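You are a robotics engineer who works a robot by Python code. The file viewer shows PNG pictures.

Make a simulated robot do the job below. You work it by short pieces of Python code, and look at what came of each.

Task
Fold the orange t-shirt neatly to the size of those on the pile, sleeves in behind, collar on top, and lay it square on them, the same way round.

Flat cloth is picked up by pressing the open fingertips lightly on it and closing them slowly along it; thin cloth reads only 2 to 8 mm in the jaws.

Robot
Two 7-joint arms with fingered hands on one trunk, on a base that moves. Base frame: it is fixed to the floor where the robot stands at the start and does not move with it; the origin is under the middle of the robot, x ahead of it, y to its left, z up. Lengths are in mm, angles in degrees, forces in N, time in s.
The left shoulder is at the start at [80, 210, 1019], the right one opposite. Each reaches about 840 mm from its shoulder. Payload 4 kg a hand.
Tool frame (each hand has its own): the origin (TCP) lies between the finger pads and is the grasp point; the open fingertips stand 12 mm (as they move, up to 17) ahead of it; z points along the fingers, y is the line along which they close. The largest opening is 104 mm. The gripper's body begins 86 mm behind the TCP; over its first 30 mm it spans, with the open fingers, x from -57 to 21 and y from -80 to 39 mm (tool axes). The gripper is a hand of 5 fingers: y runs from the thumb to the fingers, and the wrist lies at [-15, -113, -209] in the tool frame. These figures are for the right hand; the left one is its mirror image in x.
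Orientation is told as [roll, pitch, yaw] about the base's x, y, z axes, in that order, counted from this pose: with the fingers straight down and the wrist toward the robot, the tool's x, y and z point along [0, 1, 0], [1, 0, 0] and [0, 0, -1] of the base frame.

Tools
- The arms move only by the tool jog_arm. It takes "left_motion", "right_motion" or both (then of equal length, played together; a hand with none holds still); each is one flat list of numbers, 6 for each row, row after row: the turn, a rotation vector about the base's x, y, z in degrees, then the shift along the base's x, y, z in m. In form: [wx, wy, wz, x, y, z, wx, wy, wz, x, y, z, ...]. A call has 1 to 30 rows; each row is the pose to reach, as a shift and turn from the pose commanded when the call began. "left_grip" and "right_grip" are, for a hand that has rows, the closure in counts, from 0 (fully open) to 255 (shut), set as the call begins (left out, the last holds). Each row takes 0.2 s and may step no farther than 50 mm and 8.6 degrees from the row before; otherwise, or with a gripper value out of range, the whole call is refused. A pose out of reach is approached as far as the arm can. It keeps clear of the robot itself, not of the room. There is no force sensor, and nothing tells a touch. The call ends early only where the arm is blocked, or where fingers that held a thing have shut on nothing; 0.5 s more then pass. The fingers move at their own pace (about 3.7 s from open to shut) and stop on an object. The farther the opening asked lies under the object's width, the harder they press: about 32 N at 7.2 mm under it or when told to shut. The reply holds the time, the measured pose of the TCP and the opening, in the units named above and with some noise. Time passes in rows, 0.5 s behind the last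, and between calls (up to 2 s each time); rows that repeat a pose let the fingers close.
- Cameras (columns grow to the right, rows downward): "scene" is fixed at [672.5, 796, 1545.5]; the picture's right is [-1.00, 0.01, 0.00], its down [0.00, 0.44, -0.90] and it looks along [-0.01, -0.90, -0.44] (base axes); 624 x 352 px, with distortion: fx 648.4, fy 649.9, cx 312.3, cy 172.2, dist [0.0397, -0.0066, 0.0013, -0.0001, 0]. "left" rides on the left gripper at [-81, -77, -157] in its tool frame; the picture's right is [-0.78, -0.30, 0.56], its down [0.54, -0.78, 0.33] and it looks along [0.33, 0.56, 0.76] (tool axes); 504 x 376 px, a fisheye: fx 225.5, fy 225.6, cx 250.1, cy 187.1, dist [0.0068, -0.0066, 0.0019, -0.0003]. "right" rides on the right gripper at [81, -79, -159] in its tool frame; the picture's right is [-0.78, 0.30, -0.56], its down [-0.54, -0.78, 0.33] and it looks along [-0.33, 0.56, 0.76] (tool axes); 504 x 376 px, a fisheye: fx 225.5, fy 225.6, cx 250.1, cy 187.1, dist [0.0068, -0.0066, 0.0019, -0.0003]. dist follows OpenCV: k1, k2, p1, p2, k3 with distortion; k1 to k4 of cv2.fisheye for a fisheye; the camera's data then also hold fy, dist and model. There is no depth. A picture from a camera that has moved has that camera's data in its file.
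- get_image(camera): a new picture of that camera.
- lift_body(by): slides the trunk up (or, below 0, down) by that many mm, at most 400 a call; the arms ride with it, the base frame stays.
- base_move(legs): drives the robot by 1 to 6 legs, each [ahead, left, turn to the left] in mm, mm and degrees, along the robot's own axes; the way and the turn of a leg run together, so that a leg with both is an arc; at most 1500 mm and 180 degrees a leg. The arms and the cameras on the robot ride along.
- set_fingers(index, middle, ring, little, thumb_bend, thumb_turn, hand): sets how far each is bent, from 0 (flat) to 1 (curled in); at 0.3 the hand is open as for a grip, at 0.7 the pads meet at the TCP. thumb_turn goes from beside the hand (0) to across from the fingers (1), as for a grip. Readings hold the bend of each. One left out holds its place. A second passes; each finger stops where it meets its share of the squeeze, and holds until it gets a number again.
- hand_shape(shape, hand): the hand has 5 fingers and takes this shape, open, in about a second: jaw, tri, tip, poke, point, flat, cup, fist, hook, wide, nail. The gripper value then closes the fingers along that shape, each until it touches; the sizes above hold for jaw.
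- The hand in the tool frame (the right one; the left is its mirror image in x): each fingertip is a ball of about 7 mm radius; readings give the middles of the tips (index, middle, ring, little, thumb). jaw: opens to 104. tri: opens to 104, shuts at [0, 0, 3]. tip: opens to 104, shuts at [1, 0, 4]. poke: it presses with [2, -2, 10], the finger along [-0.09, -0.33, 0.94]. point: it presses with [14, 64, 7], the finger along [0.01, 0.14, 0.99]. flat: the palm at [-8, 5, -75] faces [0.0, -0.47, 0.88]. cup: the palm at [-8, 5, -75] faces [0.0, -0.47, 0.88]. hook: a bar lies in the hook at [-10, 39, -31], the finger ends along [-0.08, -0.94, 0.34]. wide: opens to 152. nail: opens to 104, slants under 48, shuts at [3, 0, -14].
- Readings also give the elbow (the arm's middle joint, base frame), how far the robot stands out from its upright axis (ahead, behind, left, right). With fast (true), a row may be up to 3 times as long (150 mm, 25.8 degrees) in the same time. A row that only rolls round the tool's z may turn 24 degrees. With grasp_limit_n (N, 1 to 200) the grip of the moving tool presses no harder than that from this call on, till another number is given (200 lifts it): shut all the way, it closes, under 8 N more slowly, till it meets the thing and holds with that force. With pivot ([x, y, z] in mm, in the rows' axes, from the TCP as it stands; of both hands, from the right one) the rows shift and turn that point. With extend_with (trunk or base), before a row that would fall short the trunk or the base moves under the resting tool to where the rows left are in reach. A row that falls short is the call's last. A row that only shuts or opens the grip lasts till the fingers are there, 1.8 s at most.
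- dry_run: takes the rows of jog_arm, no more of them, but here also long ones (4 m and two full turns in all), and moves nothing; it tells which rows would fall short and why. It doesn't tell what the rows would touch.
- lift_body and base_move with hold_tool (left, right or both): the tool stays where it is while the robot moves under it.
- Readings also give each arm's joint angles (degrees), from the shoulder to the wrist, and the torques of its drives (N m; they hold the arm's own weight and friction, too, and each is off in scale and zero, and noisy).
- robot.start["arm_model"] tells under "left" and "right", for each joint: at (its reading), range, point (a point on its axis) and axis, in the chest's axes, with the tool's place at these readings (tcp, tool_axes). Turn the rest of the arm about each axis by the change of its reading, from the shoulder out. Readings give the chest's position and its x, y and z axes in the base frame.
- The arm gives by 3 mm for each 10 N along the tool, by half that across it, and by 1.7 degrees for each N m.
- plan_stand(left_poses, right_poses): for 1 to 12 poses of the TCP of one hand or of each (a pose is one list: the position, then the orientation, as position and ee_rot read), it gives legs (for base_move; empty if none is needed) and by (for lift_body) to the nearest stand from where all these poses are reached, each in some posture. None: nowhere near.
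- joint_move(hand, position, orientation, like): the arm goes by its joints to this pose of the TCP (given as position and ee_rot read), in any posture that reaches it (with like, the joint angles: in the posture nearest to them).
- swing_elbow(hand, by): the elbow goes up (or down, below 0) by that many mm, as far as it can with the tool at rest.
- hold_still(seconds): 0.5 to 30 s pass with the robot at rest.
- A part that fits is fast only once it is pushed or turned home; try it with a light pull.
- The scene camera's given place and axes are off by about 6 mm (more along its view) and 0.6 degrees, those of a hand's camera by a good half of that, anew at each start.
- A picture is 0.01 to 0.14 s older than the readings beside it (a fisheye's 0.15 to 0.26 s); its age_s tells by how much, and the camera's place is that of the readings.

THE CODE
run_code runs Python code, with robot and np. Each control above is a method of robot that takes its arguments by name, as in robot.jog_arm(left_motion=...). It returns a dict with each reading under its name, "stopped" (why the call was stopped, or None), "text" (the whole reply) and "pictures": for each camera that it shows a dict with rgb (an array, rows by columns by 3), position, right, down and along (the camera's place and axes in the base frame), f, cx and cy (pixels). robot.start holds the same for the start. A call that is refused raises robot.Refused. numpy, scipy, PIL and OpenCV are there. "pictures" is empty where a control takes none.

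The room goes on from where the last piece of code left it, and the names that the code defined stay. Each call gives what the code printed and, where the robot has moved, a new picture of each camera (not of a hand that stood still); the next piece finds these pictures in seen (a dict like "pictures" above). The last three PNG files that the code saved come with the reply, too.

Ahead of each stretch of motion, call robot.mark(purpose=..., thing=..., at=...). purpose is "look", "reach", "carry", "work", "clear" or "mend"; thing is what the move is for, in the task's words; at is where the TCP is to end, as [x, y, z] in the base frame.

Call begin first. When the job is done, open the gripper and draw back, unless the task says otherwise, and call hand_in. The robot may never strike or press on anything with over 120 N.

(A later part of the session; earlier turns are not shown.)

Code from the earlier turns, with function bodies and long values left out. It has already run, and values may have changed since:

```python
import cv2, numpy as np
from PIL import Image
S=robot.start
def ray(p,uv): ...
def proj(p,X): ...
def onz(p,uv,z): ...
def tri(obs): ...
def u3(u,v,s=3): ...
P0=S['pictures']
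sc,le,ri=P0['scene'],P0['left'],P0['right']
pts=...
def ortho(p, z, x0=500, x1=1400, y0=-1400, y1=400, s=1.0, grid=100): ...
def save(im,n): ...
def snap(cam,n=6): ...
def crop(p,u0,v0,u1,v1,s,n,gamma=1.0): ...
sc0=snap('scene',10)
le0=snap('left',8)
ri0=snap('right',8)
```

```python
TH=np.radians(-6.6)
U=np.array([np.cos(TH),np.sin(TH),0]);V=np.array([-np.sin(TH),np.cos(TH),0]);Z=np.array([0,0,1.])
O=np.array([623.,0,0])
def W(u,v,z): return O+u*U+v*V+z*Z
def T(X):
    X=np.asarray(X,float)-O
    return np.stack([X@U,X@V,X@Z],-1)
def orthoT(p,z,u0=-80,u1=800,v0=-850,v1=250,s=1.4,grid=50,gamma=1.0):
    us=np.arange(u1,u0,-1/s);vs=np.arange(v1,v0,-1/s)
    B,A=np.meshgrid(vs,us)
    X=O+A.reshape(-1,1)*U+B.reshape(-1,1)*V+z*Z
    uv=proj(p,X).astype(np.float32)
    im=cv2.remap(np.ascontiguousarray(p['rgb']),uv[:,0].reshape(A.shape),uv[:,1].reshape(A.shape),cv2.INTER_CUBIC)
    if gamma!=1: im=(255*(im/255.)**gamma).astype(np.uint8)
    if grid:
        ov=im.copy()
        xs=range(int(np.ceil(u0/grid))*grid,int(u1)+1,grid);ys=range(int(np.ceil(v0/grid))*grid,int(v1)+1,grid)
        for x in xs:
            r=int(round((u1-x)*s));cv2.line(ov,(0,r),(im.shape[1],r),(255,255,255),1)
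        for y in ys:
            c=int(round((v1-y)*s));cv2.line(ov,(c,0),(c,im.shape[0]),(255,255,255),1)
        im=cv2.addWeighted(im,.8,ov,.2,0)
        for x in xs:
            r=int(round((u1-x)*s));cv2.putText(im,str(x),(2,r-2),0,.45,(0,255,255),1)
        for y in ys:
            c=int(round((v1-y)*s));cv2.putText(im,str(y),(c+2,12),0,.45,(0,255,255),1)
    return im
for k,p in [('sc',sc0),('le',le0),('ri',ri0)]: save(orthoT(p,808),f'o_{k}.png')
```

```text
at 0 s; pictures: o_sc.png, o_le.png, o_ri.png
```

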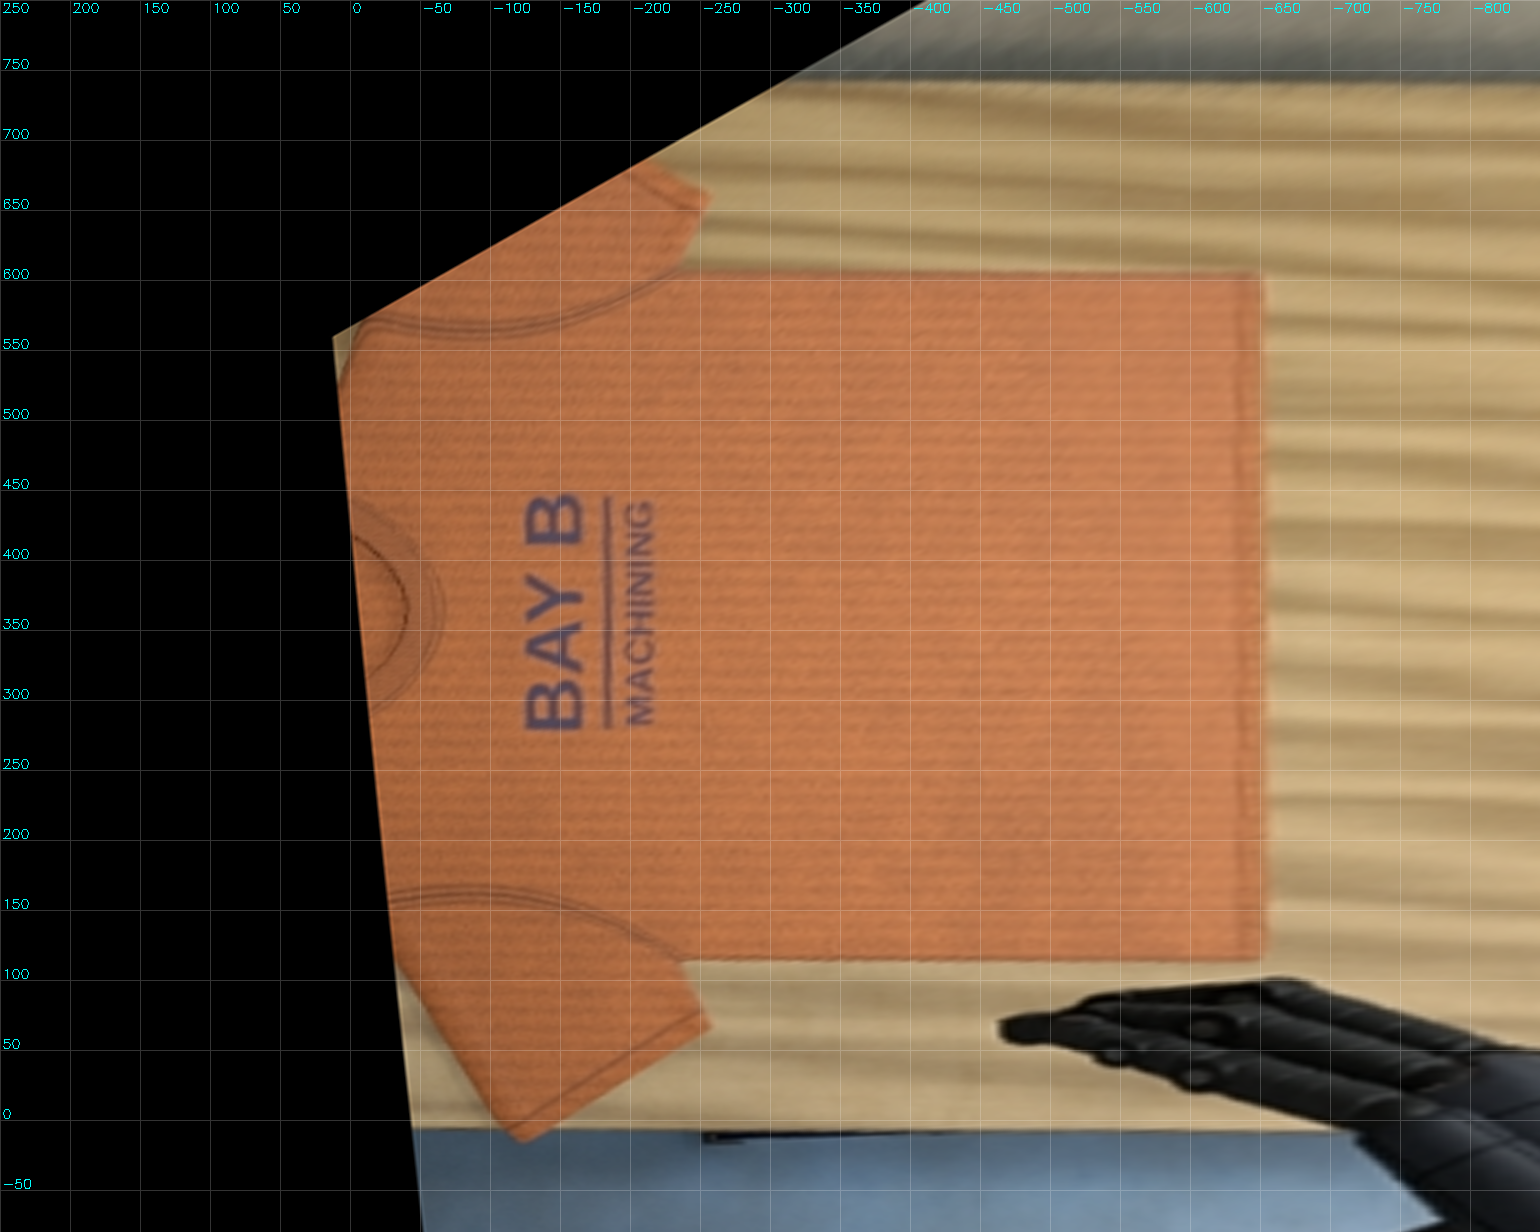

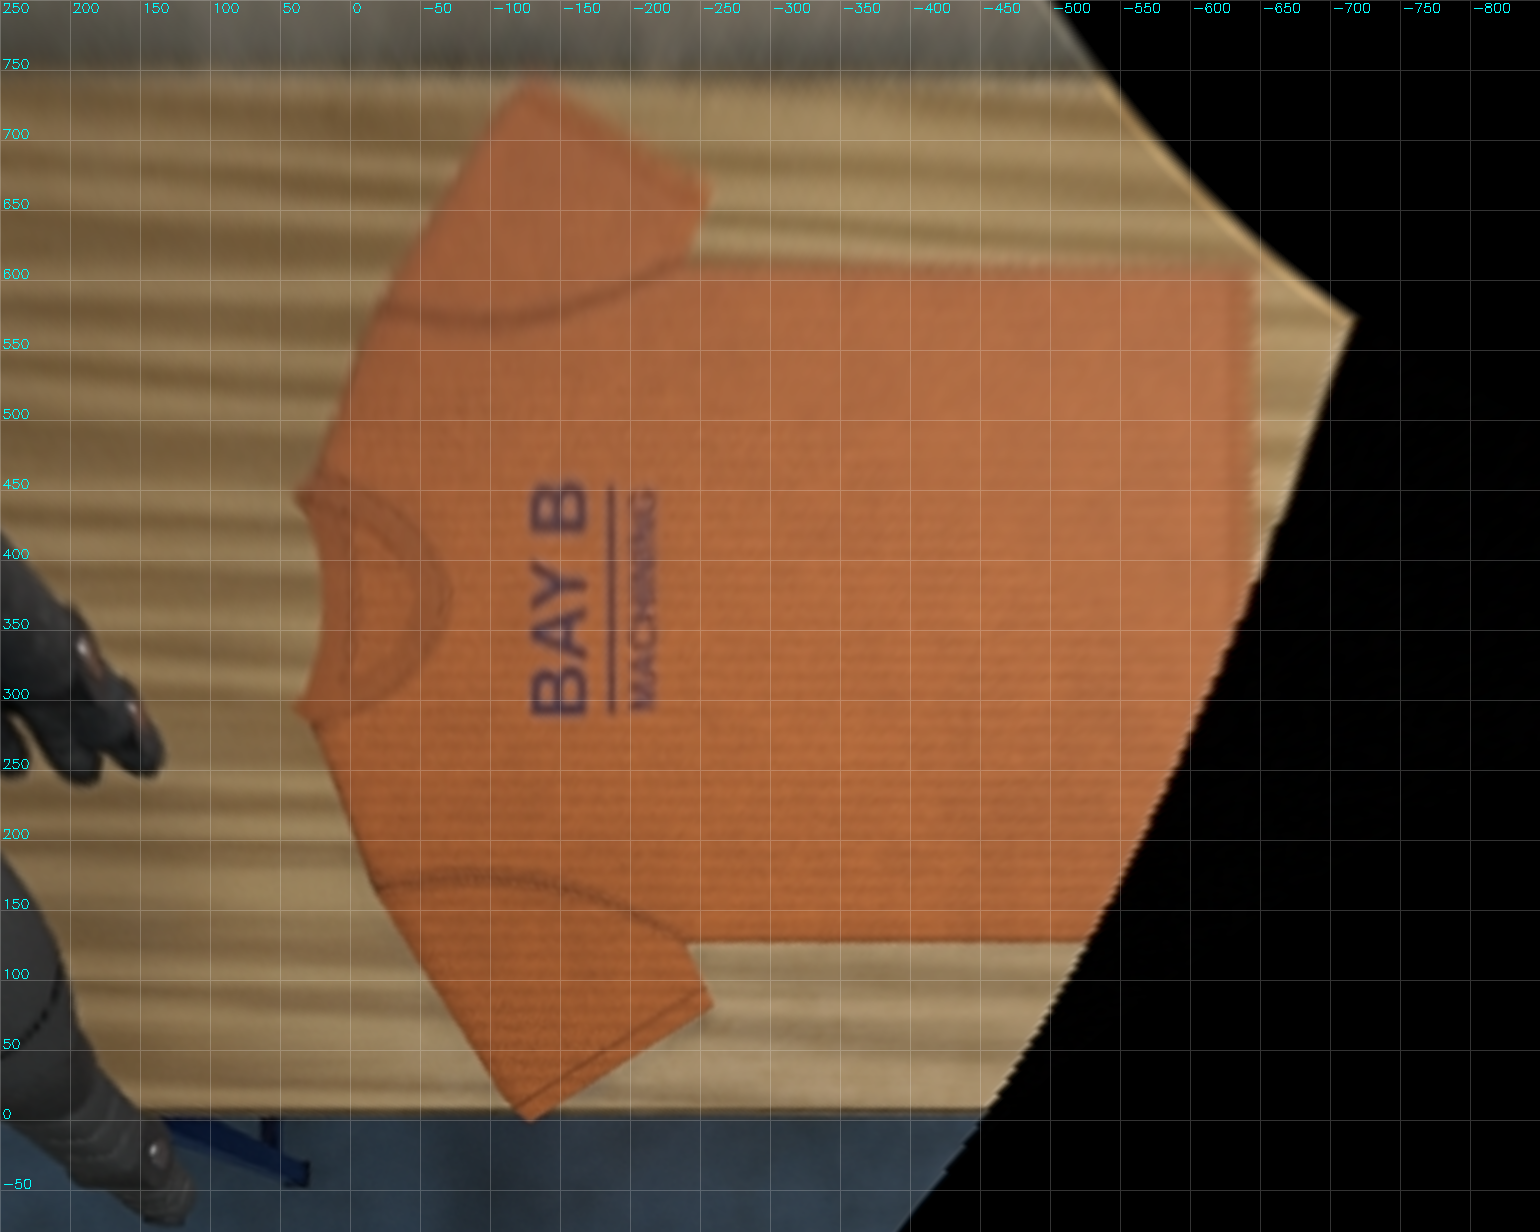

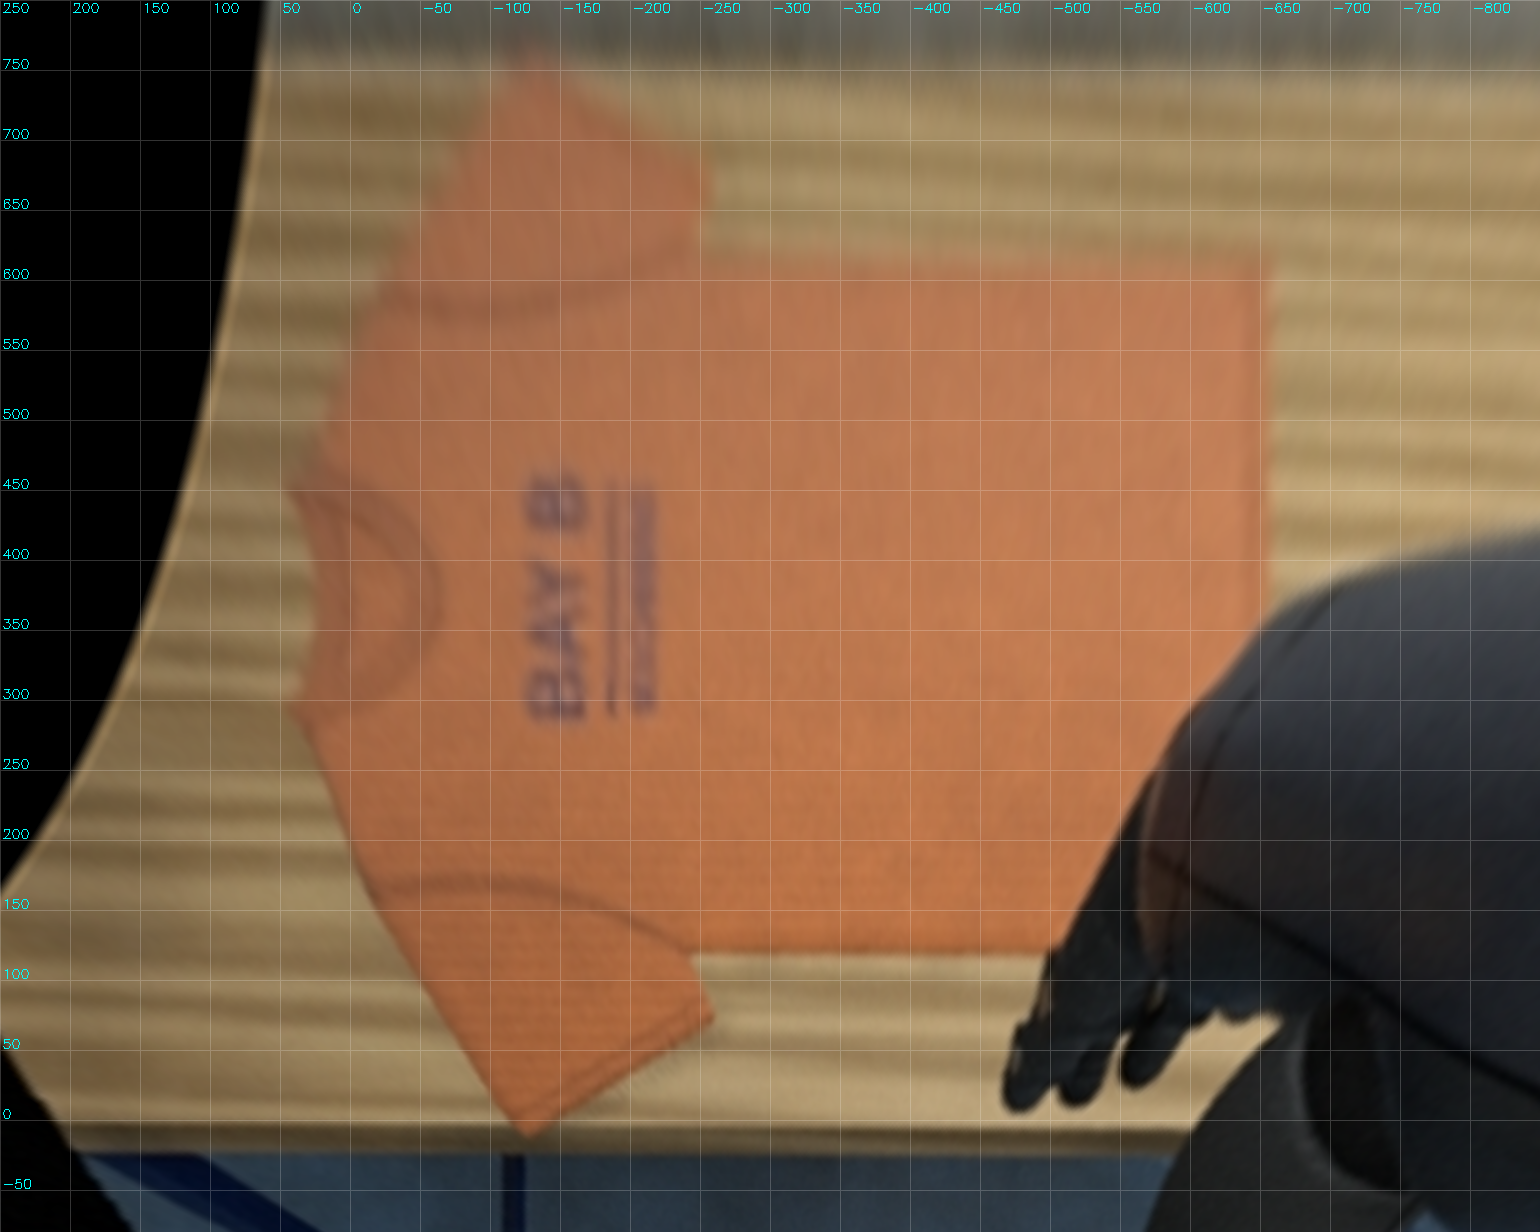

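```python
print('left leg foot',T(onz(ri,u3(212,432),0)),T(onz(le,u3(958,805),0)),T(onz(le,u3(950,813),0)))
print('right foot',T(onz(ri,u3(858,912),0)),T(onz(ri,u3(918,912),0)),T(onz(ri,u3(998,918),0)),T(onz(sc,u3(1068,835),0)))
print('table right end',T(onz(sc,u3(1110,255),808)),T(onz(sc,u3(502,236),808)))
for z in (150,250,300,350):
    print(z,[onz(ri,u3(*q),z)[0].round() for q in [(80,648),(215,740),(250,880),(195,1010)]],[onz(le,u3(*q),z)[0].round() for q in [(1105,1010),(1232,942),(1345,972)]])
crop(ri0,0,0,504,376,3,'a.png',.55);crop(le0,200,200,504,376,4,'b.png',.55)
print(robot.dry_run(left_motion=[0,0,0,0.05,0.1,-0.1],right_motion=[0,0,0,0.1,0,-0.1])['text'])
```

```text
left leg foot [[ 38.4 267.    0. ]] [[ 49.8 257.8   0. ]] [[ 40.4 277.3   0. ]]
right foot [[   35.  -1402.5     0. ]] [[  108.4 -1592.8     0. ]] [[  207.4 -1920.8     0. ]] [[   15.7 -1403.      0. ]]
table right end [[   -9.1 -1445.9   808. ]] [[  736.  -1438.6   808. ]]
150 [array([238., 154., 150.]), array([ 255., -106.,  150.]), array([ 106., -241.,  150.]), array([-119., -237.,  150.])] [array([261., 119., 150.]), array([271., -98., 150.]), array([ 126., -242.,  150.])]
250 [array([241., 109., 250.]), array([ 256., -126.,  250.]), array([ 122., -248.,  250.]), array([ -82., -245.,  250.])] [array([284., 101., 250.]), array([293., -97., 250.]), array([ 161., -227.,  250.])]
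300 [array([243.,  86., 300.]), array([ 257., -136.,  300.]), array([ 130., -251.,  300.]), array([ -63., -248.,  300.])] [array([296.,  92., 300.]), array([304., -96., 300.]), array([ 179., -220.,  300.])]
350 [array([244.,  64., 350.]), array([ 258., -146.,  350.]), array([ 138., -255.,  350.]), array([ -44., -252.,  350.])] [array([307.,  83., 350.]), array([315., -96., 350.]), array([ 197., -213.,  350.])]
every row is in reach
left fingertips at the last pose, as now bent (base frame): [[700.0, 91.0, 1002.0], [701.0, 108.0, 1001.0], [702.0, 125.0, 1005.0], [699.0, 140.0, 1023.0], [583.0, 97.0, 1002.0]]
right fingertips at the last pose, as now bent (base frame): [[505.0, -388.0, 932.0], [506.0, -405.0, 931.0], [506.0, -422.0, 935.0], [504.0, -437.0, 954.0], [388.0, -395.0, 933.0]]
at 0 s; pictures: scene, a.png, b.png
```

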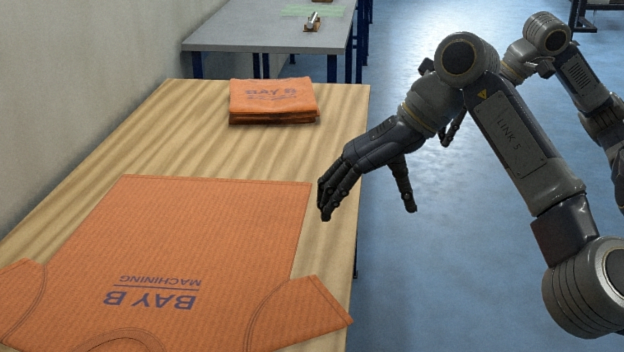

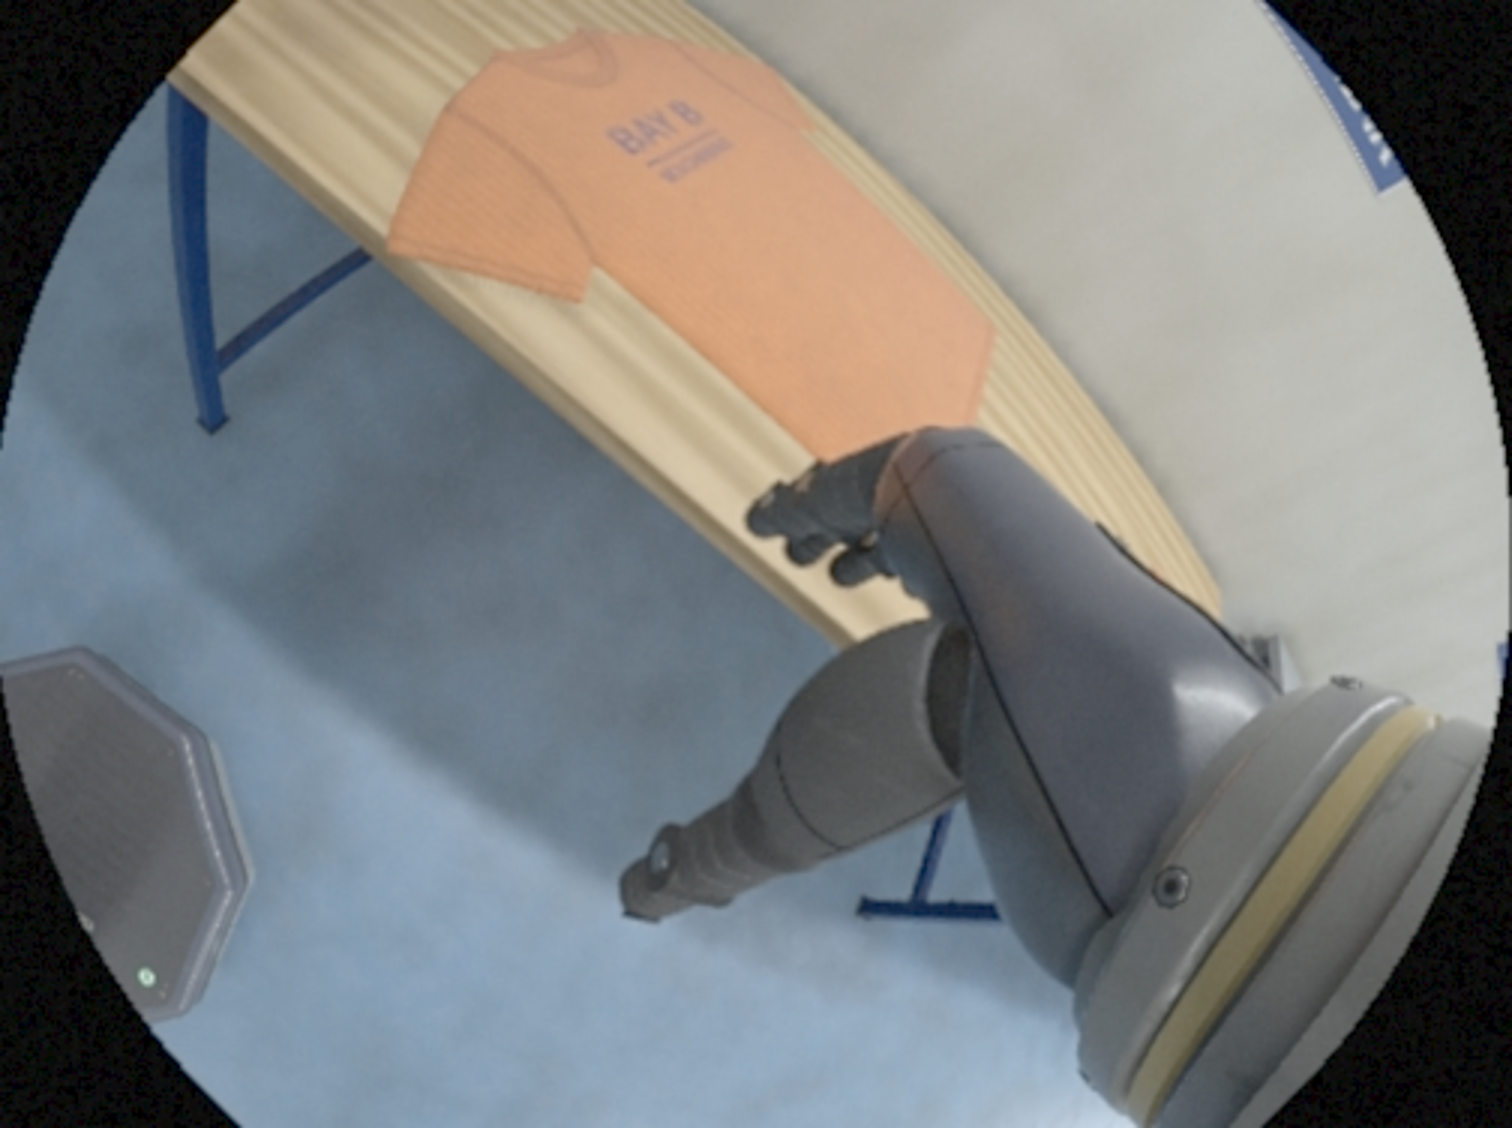

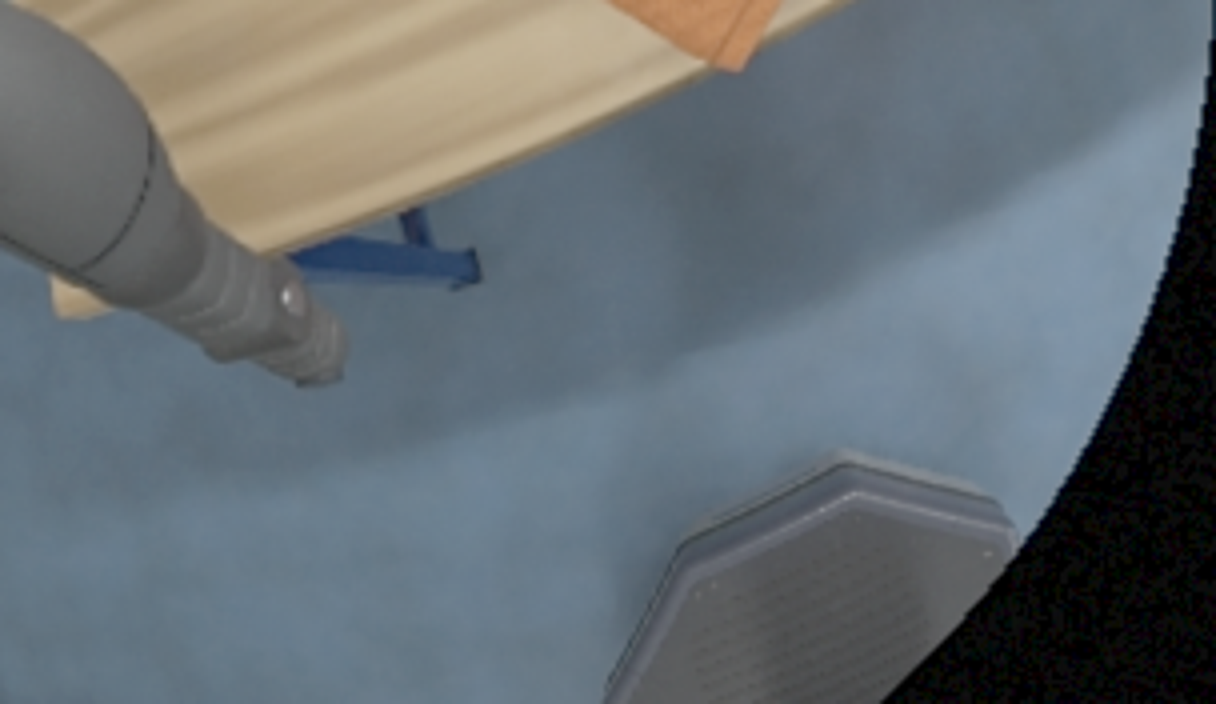

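```python
from scipy.spatial.transform import Rotation as Rot, Slerp
from scipy.optimize import least_squares
AM=S['arm_model']
R0=np.array([[0,1,0],[1,0,0],[0,0,-1.]]).T
def Rrpy(r): return Rot.from_euler('xyz',r,degrees=True).as_matrix()@R0
def fk(h,q):
    m=AM[h];R=np.eye(3);t=np.zeros(3);pts=[]
    for i in range(7):
        a=np.array(m['axis'][i]);p=np.array(m['point'][i]);pts.append(R@p+t)
        Ri=Rot.from_rotvec(a/np.linalg.norm(a)*np.radians(q[i]-m['at'][i])).as_matrix()
        t=R@(p-Ri@p)+t;R=R@Ri
    return R@np.array(m['tcp'])+t,R@np.array(m['tool_axes']).T,pts
def ik(h,p,R,q0,wmid=0.02):
    rg=np.array(AM[h]['range']);mid=rg.mean(1);hw=(rg[:,1]-rg[:,0])/2
    def f(q):
        a,B,_=fk(h,q)
        return np.r_[(a-p),Rot.from_matrix(B@R.T).as_rotvec()*300,((q-mid)/hw)**3*2,(q-q0)*0.003]
    r=least_squares(f,np.clip(q0,rg[:,0]+1,rg[:,1]-1),bounds=(rg[:,0],rg[:,1]),max_nfev=60)
    return r.x,np.linalg.norm(r.fun[:6]),fk(h,r.x)[2][3]
# tool orientation in the table frame: yaw about z, tilt (fingers forward +), roll
def RT(yaw=0,tilt=0,roll=0):
    return (Rot.from_euler('z',yaw,degrees=True)*Rot.from_euler('y',-tilt,degrees=True)*Rot.from_euler('x',roll,degrees=True)).as_matrix()@R0
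def test(h,poses,D,vc,zc,head=0):
    q=np.array(AM[h]['at'],float);Rh=Rot.from_euler('z',-head,degrees=True).as_matrix()
    for (u,v,z,yaw,tilt) in poses:
        q,e,el=ik(h,Rh@np.array([u+D,v-vc,z-zc]),Rh@RT(yaw,tilt),q)
        el=Rh.T@el+[-D,vc,zc]
        print(h[0],(u,v,z,yaw,tilt),'err %.1f'%e,q.round(),'elbow',el.round())
for D,zc in [(220,1050),(220,1120)]:
    print(D,zc)
    test('left',[(502,-20,820,0,0),(540,-20,1080,0,25),(570,-20,1330,0,50),(330,-20,1100,0,50),(90,-20,840,0,45),(530,-130,820,0,0),(330,-130,1000,0,20),(150,-130,840,0,45)],D,-320,zc)
```

```text
220 1050
l (502, -20, 820, 0, 0) err 0.0 [ 28.  73. -50.  44.  45. -66.   6.] elbow [101.  37. 951.]
l (540, -20, 1080, 0, 25) err 0.0 [ 23.  87. -26.  49.  32. -68.   2.] elbow [ 130.   15. 1016.]
l (570, -20, 1330, 0, 50) err 0.1 [ 12. 116.  -2.  15.  19. -46. -12.] elbow [ 129.  -48. 1164.]
l (330, -20, 1100, 0, 50) err 0.0 [ 55.  60. -35. 117.  35. -69.  20.] elbow [ -7. 105. 888.]
l (90, -20, 840, 0, 45) err 0.0 [ 49. -38.  23. 138.  90. -68. -73.] elbow [-265. -265.  824.]
l (530, -130, 820, 0, 0) err 0.0 [  7.  71. -24.  35.  19. -68.   8.] elbow [134. -69. 938.]
l (330, -130, 1000, 0, 20) err 0.1 [ 43.  77. -54. 110.  41. -91.  44.] elbow [ 57. 102. 973.]
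l (150, -130, 840, 0, 45) err 0.0 [  3. -47.  -4. 142.   1. -13.  -4.] elbow [-375. -121.  860.]
220 1120
l (502, -20, 820, 0, 0) err 0.0 [ 26.  65. -45.  41.  39. -59.   3.] elbow [ 92.  19. 983.]
l (540, -20, 1080, 0, 25) err 0.0 [ 27.  78. -34.  56.  35. -62.   6.] elbow [ 110.   35. 1043.]
l (570, -20, 1330, 0, 50) err 0.0 [ 14.  99.  -4.  38.  19. -51.  -9.] elbow [ 149.  -37. 1145.]
l (330, -20, 1100, 0, 50) err 0.0 [ 46.  39. -26. 121.  28. -65.   3.] elbow [-27.  21. 875.]
l (90, -20, 840, 0, 45) err 0.0 [ 52. -40.  17. 126.  93. -65. -90.] elbow [-265. -277.  904.]
l (530, -130, 820, 0, 0) err 0.0 [  6.  66. -26.  32.  19. -59.   8.] elbow [123. -70. 983.]
l (330, -130, 1000, 0, 20) err 0.1 [ 42.  59. -55. 113.  26. -89.  37.] elbow [ 32.  71. 954.]
l (150, -130, 840, 0, 45) err 0.0 [  2. -48.  -2. 129.  -5.   1.   3.] elbow [-378. -116.  933.]
at 0 s; pictures: none, as the robot has not moved
```

```python
def leg_to(cur,tgt,head):
    d=np.array(tgt[:2])-np.array(cur[:2]);dt=head-cur[2]
    a=np.radians(cur[2]+dt/2);h=np.radians(dt/2);k=h/np.sin(h) if abs(h)>1e-6 else 1
    return [float(k*(d[0]*np.cos(a)+d[1]*np.sin(a))),float(k*(-d[0]*np.sin(a)+d[1]*np.cos(a))),float(dt)]
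robot.mark(purpose='reach',thing='orange t-shirt',at=W(502,-20,822).tolist())
r=robot.base_move(legs=[leg_to(S['robot x, y, heading'],[271,-205],-6.6)])
print(r['text'])
```

```text
t: 3.1
left_position: [858.1, -269.0, 1105.7]
left_ee_rot: [-0.1, 0.0, -6.2]
left_finger_gap: 103.8
left_shape: jaw
left_bend: [0.3, 0.3, 0.3, 0.3, 0.3, 0.97]
left_fingertips: [[-6.4, 57.8, 3.0], [10.9, 58.6, 4.1], [27.7, 59.3, 0.5], [43.1, 56.2, -19.5], [0.1, -58.8, 1.2]]
left_joint angles: [-6.1, 108.1, -45.2, 47.9, 41.1, -108.2, 37.4]
left_joint torques: [-0.8, 14.66, 3.06, 2.19, -0.61, 0.65, -0.13]
left_elbow: [660.0, -50.0, 1099.0]
right_position: [571.3, -631.3, 1036.0]
right_ee_rot: [-0.1, 0.0, -6.4]
right_finger_gap: 103.8
right_shape: jaw
right_bend: [0.3, 0.3, 0.3, 0.3, 0.3, 0.97]
right_fingertips: [[5.9, 57.8, 2.9], [-10.9, 59.1, 3.8], [-28.0, 58.7, -1.2], [-43.4, 58.1, -19.2], [-0.2, -59.2, 1.4]]
right_joint angles: [95.1, 96.1, -39.3, 104.2, 101.1, -100.9, 15.7]
right_joint torques: [-0.58, 10.38, 4.04, -2.08, -0.41, 0.68, -0.09]
right_elbow: [255.0, -710.0, 1036.0]
trunk travel left (down, up): [-394.0, 446.0]
robot x, y, heading: [273.3, -203.2, -6.4]
stands out: [670.0, 270.0, 280.0, 570.0]
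chest position: [272.1, -201.8, 1019.1]
chest axes: [[0.9938, -0.1112, -0.0008], [0.1112, 0.9938, 0.0003], [0.0007, -0.0004, 1.0]]
at 3 s; pictures: scene, right, left
```

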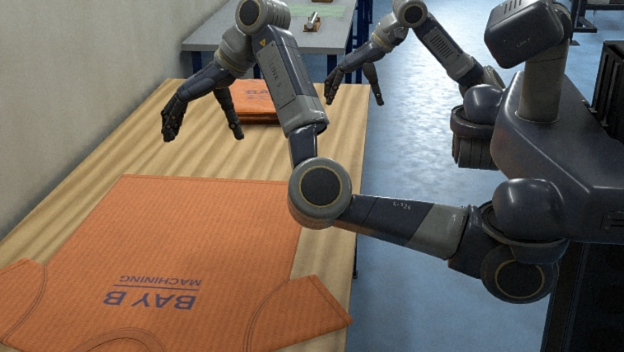

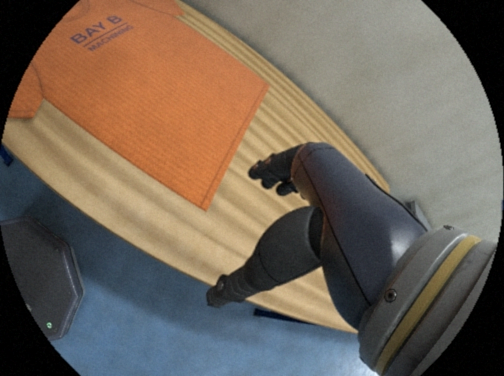

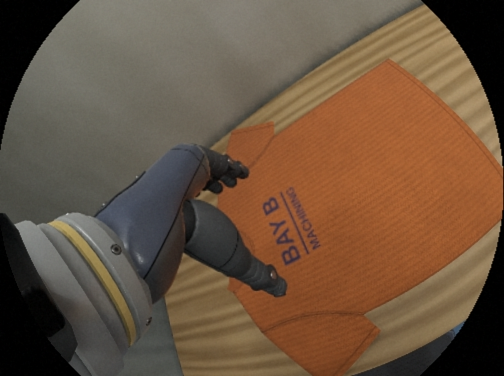

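```python
sc1=snap('scene',4);le1=snap('left',8);ri1=snap('right',8)
for uv in [(545,330),(558,262),(500,135)]:
    d=ray(sc1,uv)[0]
    for y in (-300,-200,-100): print(uv,sc1['position']+d*(y-sc1['position'][1])/d[1])
save(orthoT(le1,808),'o_le.png');save(orthoT(ri1,808),'o_ri.png');crop(sc1,380,0,624,352,3,'a.png',.6)
```

```text
(545, 330) [ 169.8 -300.   639.3]
(545, 330) [ 215.6 -200.   722. ]
(545, 330) [ 261.5 -100.   804.7]
(558, 262) [ 169.8 -300.   810.4]
(558, 262) [ 215.6 -200.   877.5]
(558, 262) [ 261.5 -100.   944.6]
(500, 135) [ 320.2 -300.  1086.5]
(500, 135) [ 352.4 -200.  1128.3]
(500, 135) [ 384.5 -100.  1170.2]
at 3 s; pictures: o_le.png, o_ri.png, a.png
```

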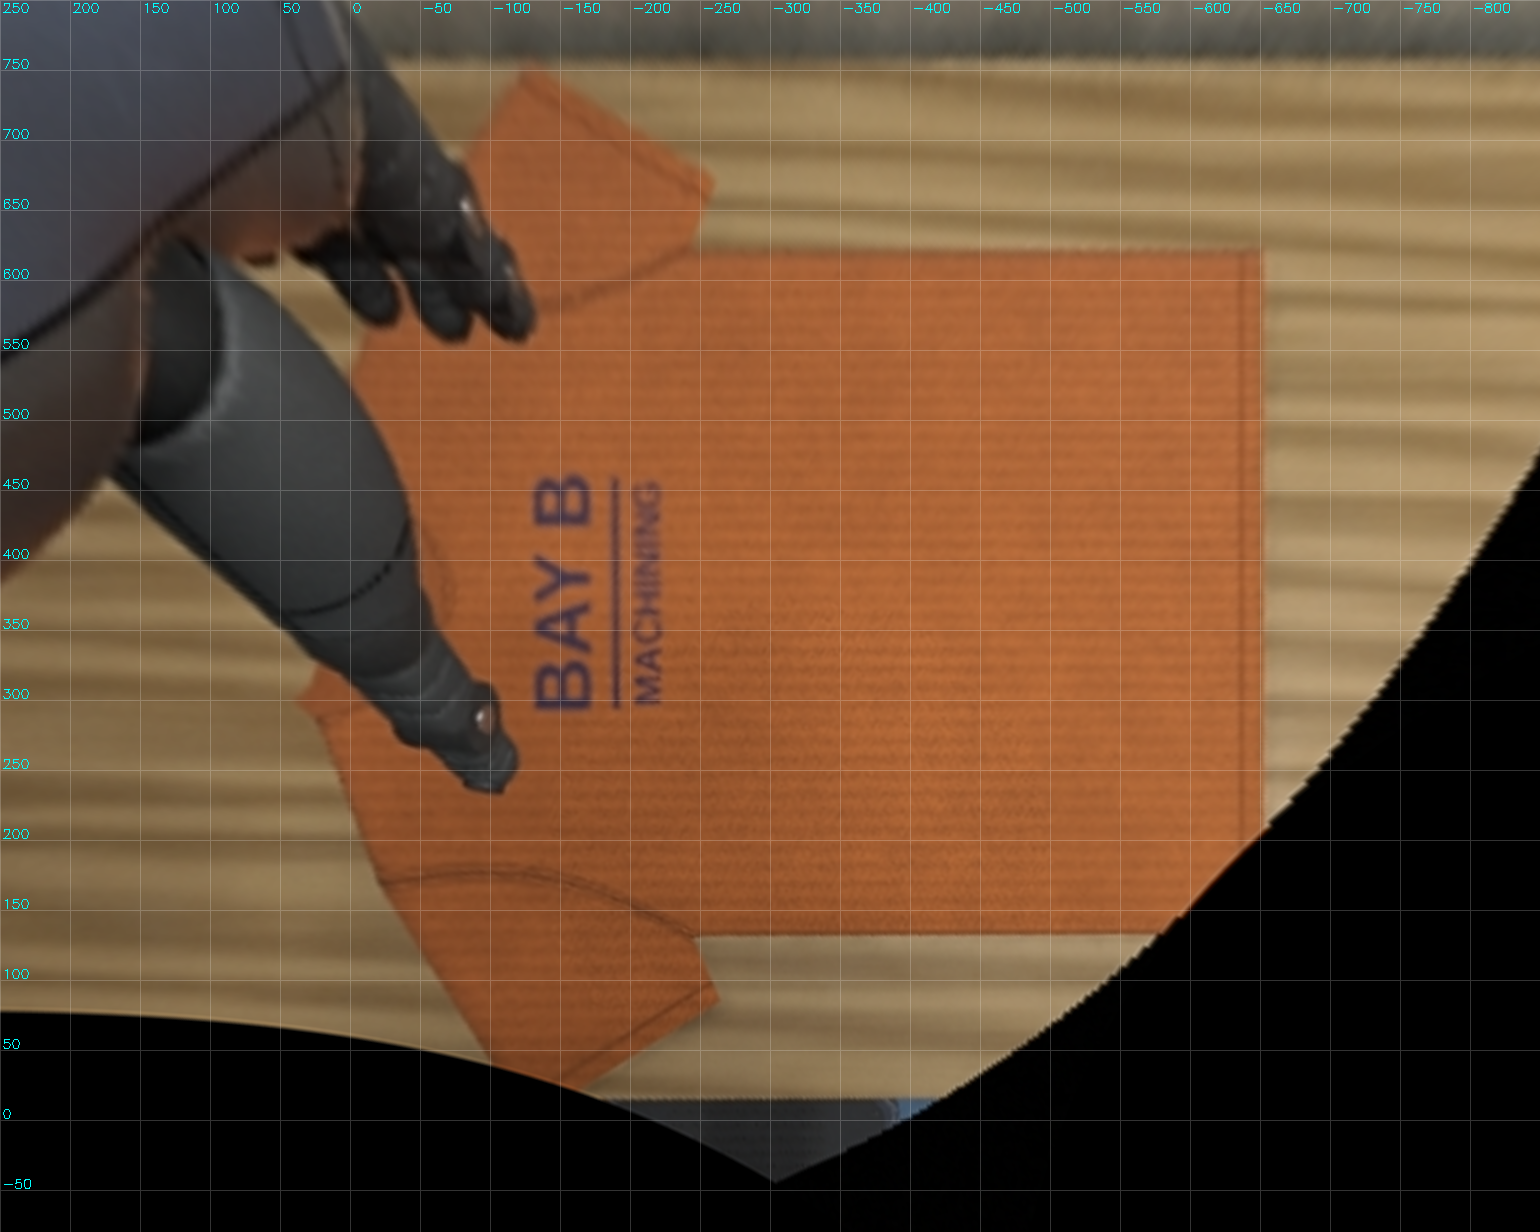

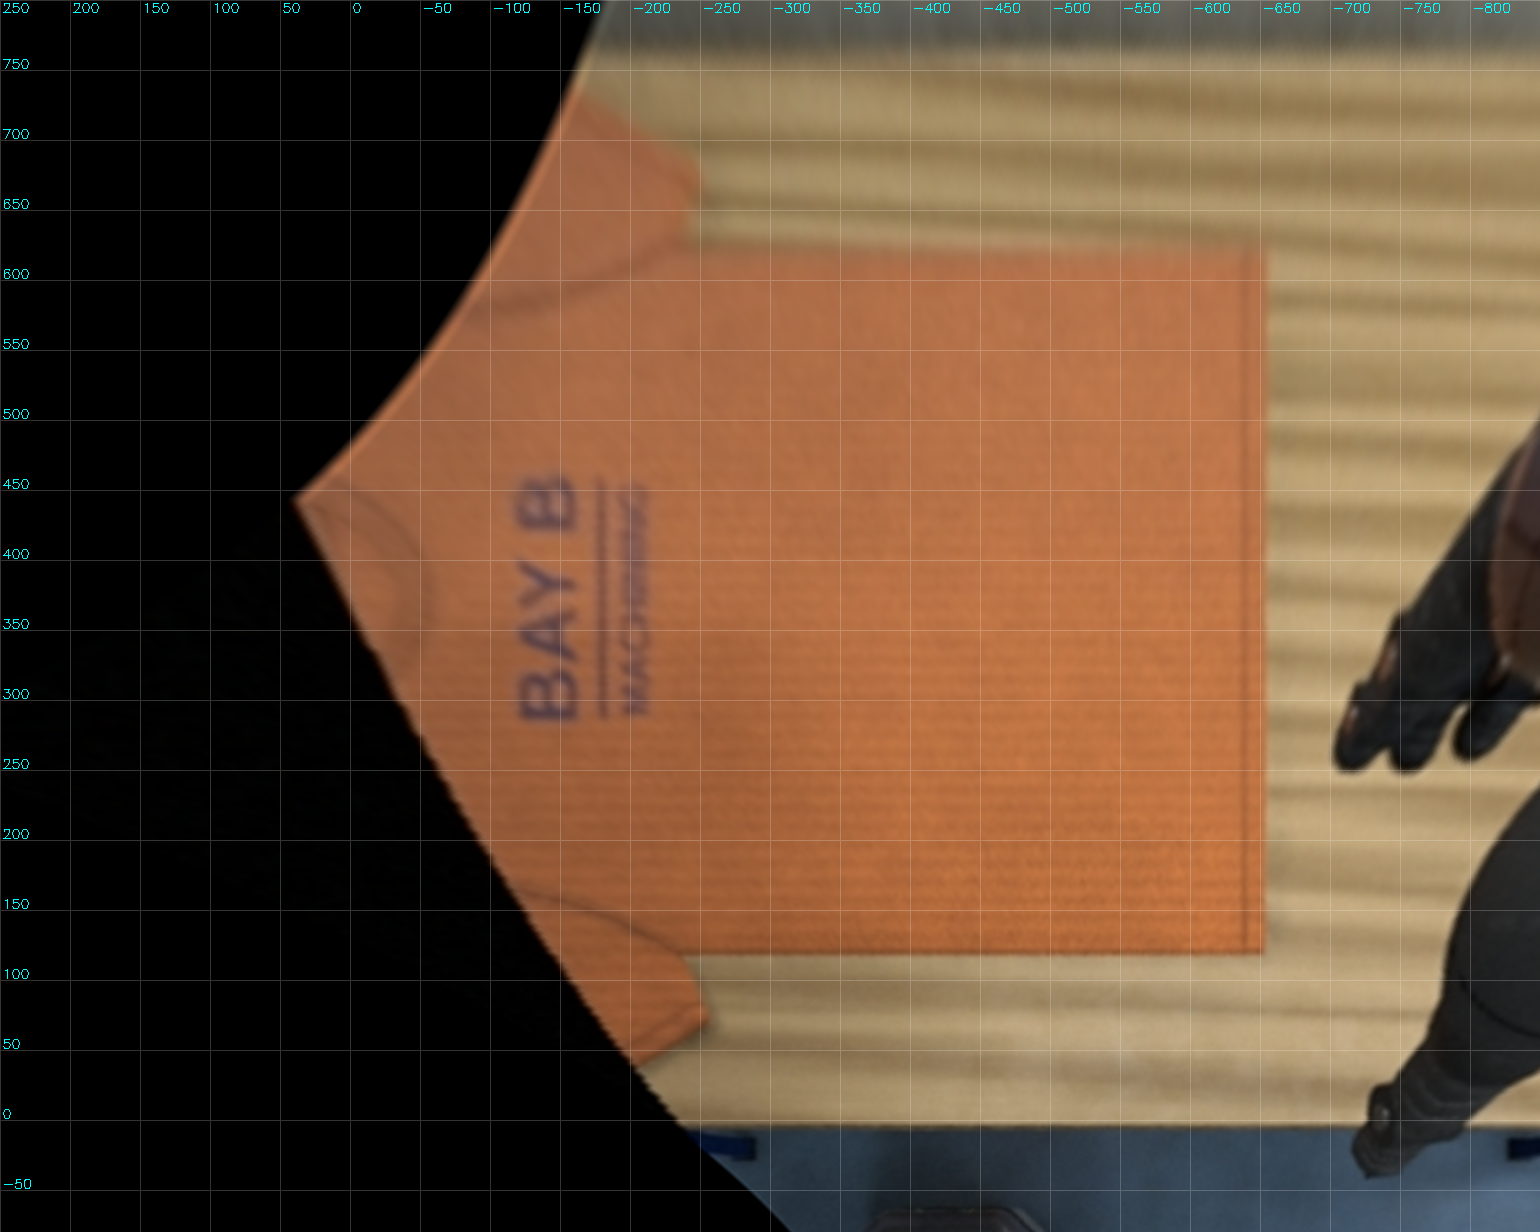

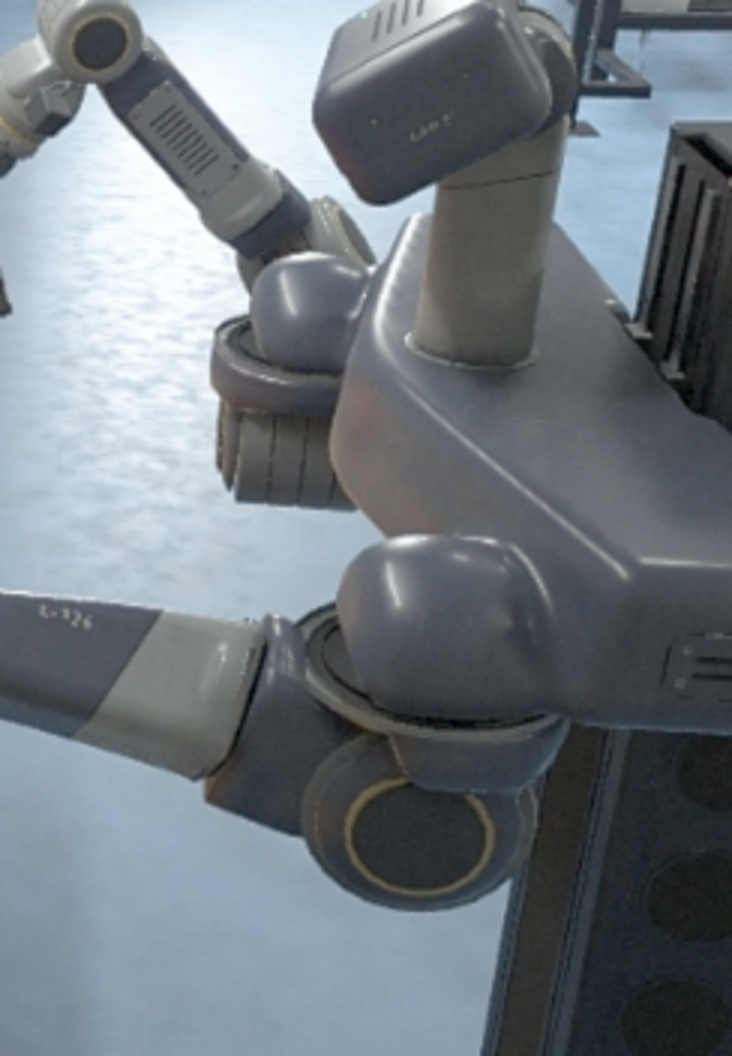

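```python
def o2pix(p,c,r_,z=808,u1=800,v1=250,s=1.4): return proj(p,W(u1-r_/s,v1-c/s,z))[0]
OB=[]
def addo(cam,p,d,**kw):
    for k,(c,r_) in d.items(): OB.append((cam,p,k,o2pix(p,c,r_,**kw)))
addo('scene',sc0,dict(tip=(526,1144),low=(713,1025),narm=(682,961),nhem=(1267,960),fhem=(1265,273),farm=(680,268),flow=(714,195),ln=(608,729),lf=(608,496)))
addo('left',le0,dict(tip=(530,1122),low=(714,1005),narm=(686,941),fhem=(1254,266),farm=(689,258),flow=(712,185),ln=(612,714),lf=(611,484),ncol=(291,708),fcol=(293,495),ftip=(530,76)))
addo('right',ri0,dict(tip=(527,1139),low=(715,1019),narm=(691,954),fhem=(1274,260),ln=(612,718),lf=(612,478),ncol=(289,711),fcol=(288,491)))
addo('left',le1,dict(low=(720,999),narm=(694,936),fhem=(1263,249),farm=(692,251),flow=(716,181),ln=(617,708),lf=(616,478),ncol=(295,701),ftip=(528,63)))
addo('right',ri1,dict(low=(710,1019),narm=(684,954),nhem=(1266,954),fhem=(1267,251),ln=(603,719),lf=(602,478)))
CAL={c:np.zeros(6) for c in ['scene','left','right']}
def cor(p,cam,c=None):
    c=CAL[cam] if c is None else c
    A=np.stack([p['right'],p['down'],p['along']],1);B=A@Rot.from_rotvec(np.radians(c[3:])).as_matrix()
    q=dict(p);q['position']=p['position']+A@c[:3];q['right'],q['down'],q['along']=B.T
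    return q
KN=[]  # (cam,p,X,uv) known points
def BA():
    names=sorted({o[2] for o in OB});cams=['scene','left','right']
    x0=np.r_[np.zeros(18),808,np.concatenate([[onz(o[1],o[3],808)[0][:2] for o in OB if o[2]==n][0] for n in names])]
    def f(x):
        res=[]
        for cam,p,k,uv in OB:
            i=cams.index(cam);j=names.index(k)
            res+=list((proj(cor(p,cam,x[6*i:6*i+6]),[*x[19+2*j:21+2*j],x[18]])[0]-uv)/0.6)
        for cam,p,X,uv in KN:
            i=cams.index(cam)
            res+=list((proj(cor(p,cam,x[6*i:6*i+6]),X)[0]-uv)/1.0)
        for i,(a,b) in enumerate([(5,.5),(2.5,.3),(2.5,.3)]): res+=list(x[6*i:6*i+3]/a)+list(x[6*i+3:6*i+6]/b)
        return np.array(res)
    r_=least_squares(f,x0);C=np.linalg.inv(r_.jac.T@r_.jac)
    for i,c in enumerate(cams): CAL[c]=r_.x[6*i:6*i+6];print(c,np.round(CAL[c],2).tolist())
    print('z',r_.x[18],'+-',C[18,18]**.5,'rms',np.sqrt(np.mean(r_.fun**2)))
    for j,n in enumerate(names): print(n,T([*r_.x[19+2*j:21+2*j],r_.x[18]]))
BA()
```

```text
scene [-0.95, -1.06, 4.2, -0.06, -0.36, 0.02]
left [-1.87, 4.82, -5.82, -0.02, 0.11, -0.06]
right [1.0, -3.87, 7.22, -0.04, 0.06, -0.34]
z 805.3084744552777 +- 2.068657961697365 rms 0.7110114870707444
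farm [ 620.6 -241.1  805.3]
fcol [447.   42.4 805.3]
fhem [ 619.2 -655.8  805.3]
flow [ 671.2 -260.5  805.3]
ftip [ 752.8 -125.8  805.3]
lf [ 456.  -187.1  805.3]
ln [ 288.7 -187.5  805.3]
low [  77.4 -262.   805.3]
narm [ 123.5 -242.8  805.3]
ncol [293.3  43.9 805.3]
nhem [ 125.4 -656.3  805.3]
tip [  -8.2 -128.8  805.3]
at 3 s; pictures: none, as the robot has not moved
```

```python
def tips(r,h):
    R=Rrpy(r[h+'_ee_rot']);return np.array(r[h+'_position'])+np.array(r[h+'_fingertips'])@R.T
def overlay(p,cam,X,box,s,gamma=.5):
    u0,v0,u1,v1=box
    im=np.array(Image.fromarray((255*(p['rgb'][v0:v1,u0:u1]/255.)**gamma).astype(np.uint8)).resize(((u1-u0)*s,(v1-v0)*s),Image.BICUBIC))
    for q,col in [(p,(255,0,0)),(cor(p,cam),(0,255,0))]:
        for x,uv in zip(X,proj(q,X)):
            rad=7/np.linalg.norm(x-q['position'])*q['f']*s
            cv2.circle(im,(int((uv[0]-u0+.5)*s),int((uv[1]-v0+.5)*s)),int(rad),col,1)
    return im
save(np.hstack([overlay(le1,'left',tips(r,'left'),(190,140,310,320),6),overlay(ri1,'right',tips(r,'right'),(190,140,310,320),6)]),'a.png')
save(overlay(sc1,'scene',np.vstack([tips(r,'left'),tips(r,'right')]),(140,60,400,160),6),'b.png')
for D,zc in [(170,1230),(200,1200)]:
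    print(D,zc)
    test('left',[(507,-20,820,0,0),(550,-20,1080,0,25),(600,-20,1330,0,50),(350,-20,1100,0,45),(110,-20,830,0,35),(560,-130,820,0,0),(380,-130,1000,0,20),(190,-130,830,0,35)],D,-320,zc)
```

```text
170 1230
l (507, -20, 820, 0, 0) err 0.0 [ 32.  52. -52.  46.  36. -49.   4.] elbow [  94.   24. 1035.]
l (550, -20, 1080, 0, 25) err 0.0 [ 38.  62. -46.  72.  32. -55.  12.] elbow [ 103.   61. 1077.]
l (600, -20, 1330, 0, 50) err 0.0 [ 22.  78. -17.  62.  24. -49.   0.] elbow [ 173.    5. 1147.]
l (350, -20, 1100, 0, 45) err 0.0 [ 36.  13. -11. 124.  30. -59. -18.] elbow [-53. -77. 934.]
l (110, -20, 830, 0, 35) err 0.0 [  51.  -40.   17.  110.   89.  -64. -102.] elbow [-216. -273. 1011.]
l (560, -130, 820, 0, 0) err 0.0 [  8.  59. -37.  26.  24. -44.  11.] elbow [ 152.  -64. 1060.]
l (380, -130, 1000, 0, 20) err 0.0 [ 34.  26. -43. 112.   5. -75.  16.] elbow [ -3. -32. 953.]
l (190, -130, 830, 0, 35) err 0.0 [  2. -43.  -2. 112.  -5.   3.   3.] elbow [-311. -116. 1024.]
200 1200
l (507, -20, 820, 0, 0) err 0.0 [ 27.  59. -50.  39.  39. -49.   2.] elbow [  94.   17. 1033.]
l (550, -20, 1080, 0, 25) err 0.0 [ 32.  68. -41.  62.  34. -55.   9.] elbow [ 102.   48. 1075.]
l (600, -20, 1330, 0, 50) err 0.0 [ 16.  85.  -9.  49.  21. -47.  -7.] elbow [ 163.  -24. 1157.]
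l (350, -20, 1100, 0, 45) err 0.0 [ 38.  24. -18. 120.  26. -61.  -9.] elbow [-43. -39. 918.]
l (110, -20, 830, 0, 35) err 0.0 [ 48. -38.  13. 116.  84. -58. -93.] elbow [-253. -262.  977.]
l (560, -130, 820, 0, 0) err 0.1 [  2.  68. -24.  11.  20. -41.   4.] elbow [ 150.  -93. 1073.]
l (380, -130, 1000, 0, 20) err 0.0 [ 43.  45. -59. 107.  15. -75.  32.] elbow [ 17.  44. 982.]
l (190, -130, 830, 0, 35) err 0.0 [  9. -38.  -5. 116.  28.  -8. -32.] elbow [-320. -138.  976.]
at 3 s; pictures: a.png, b.png
```

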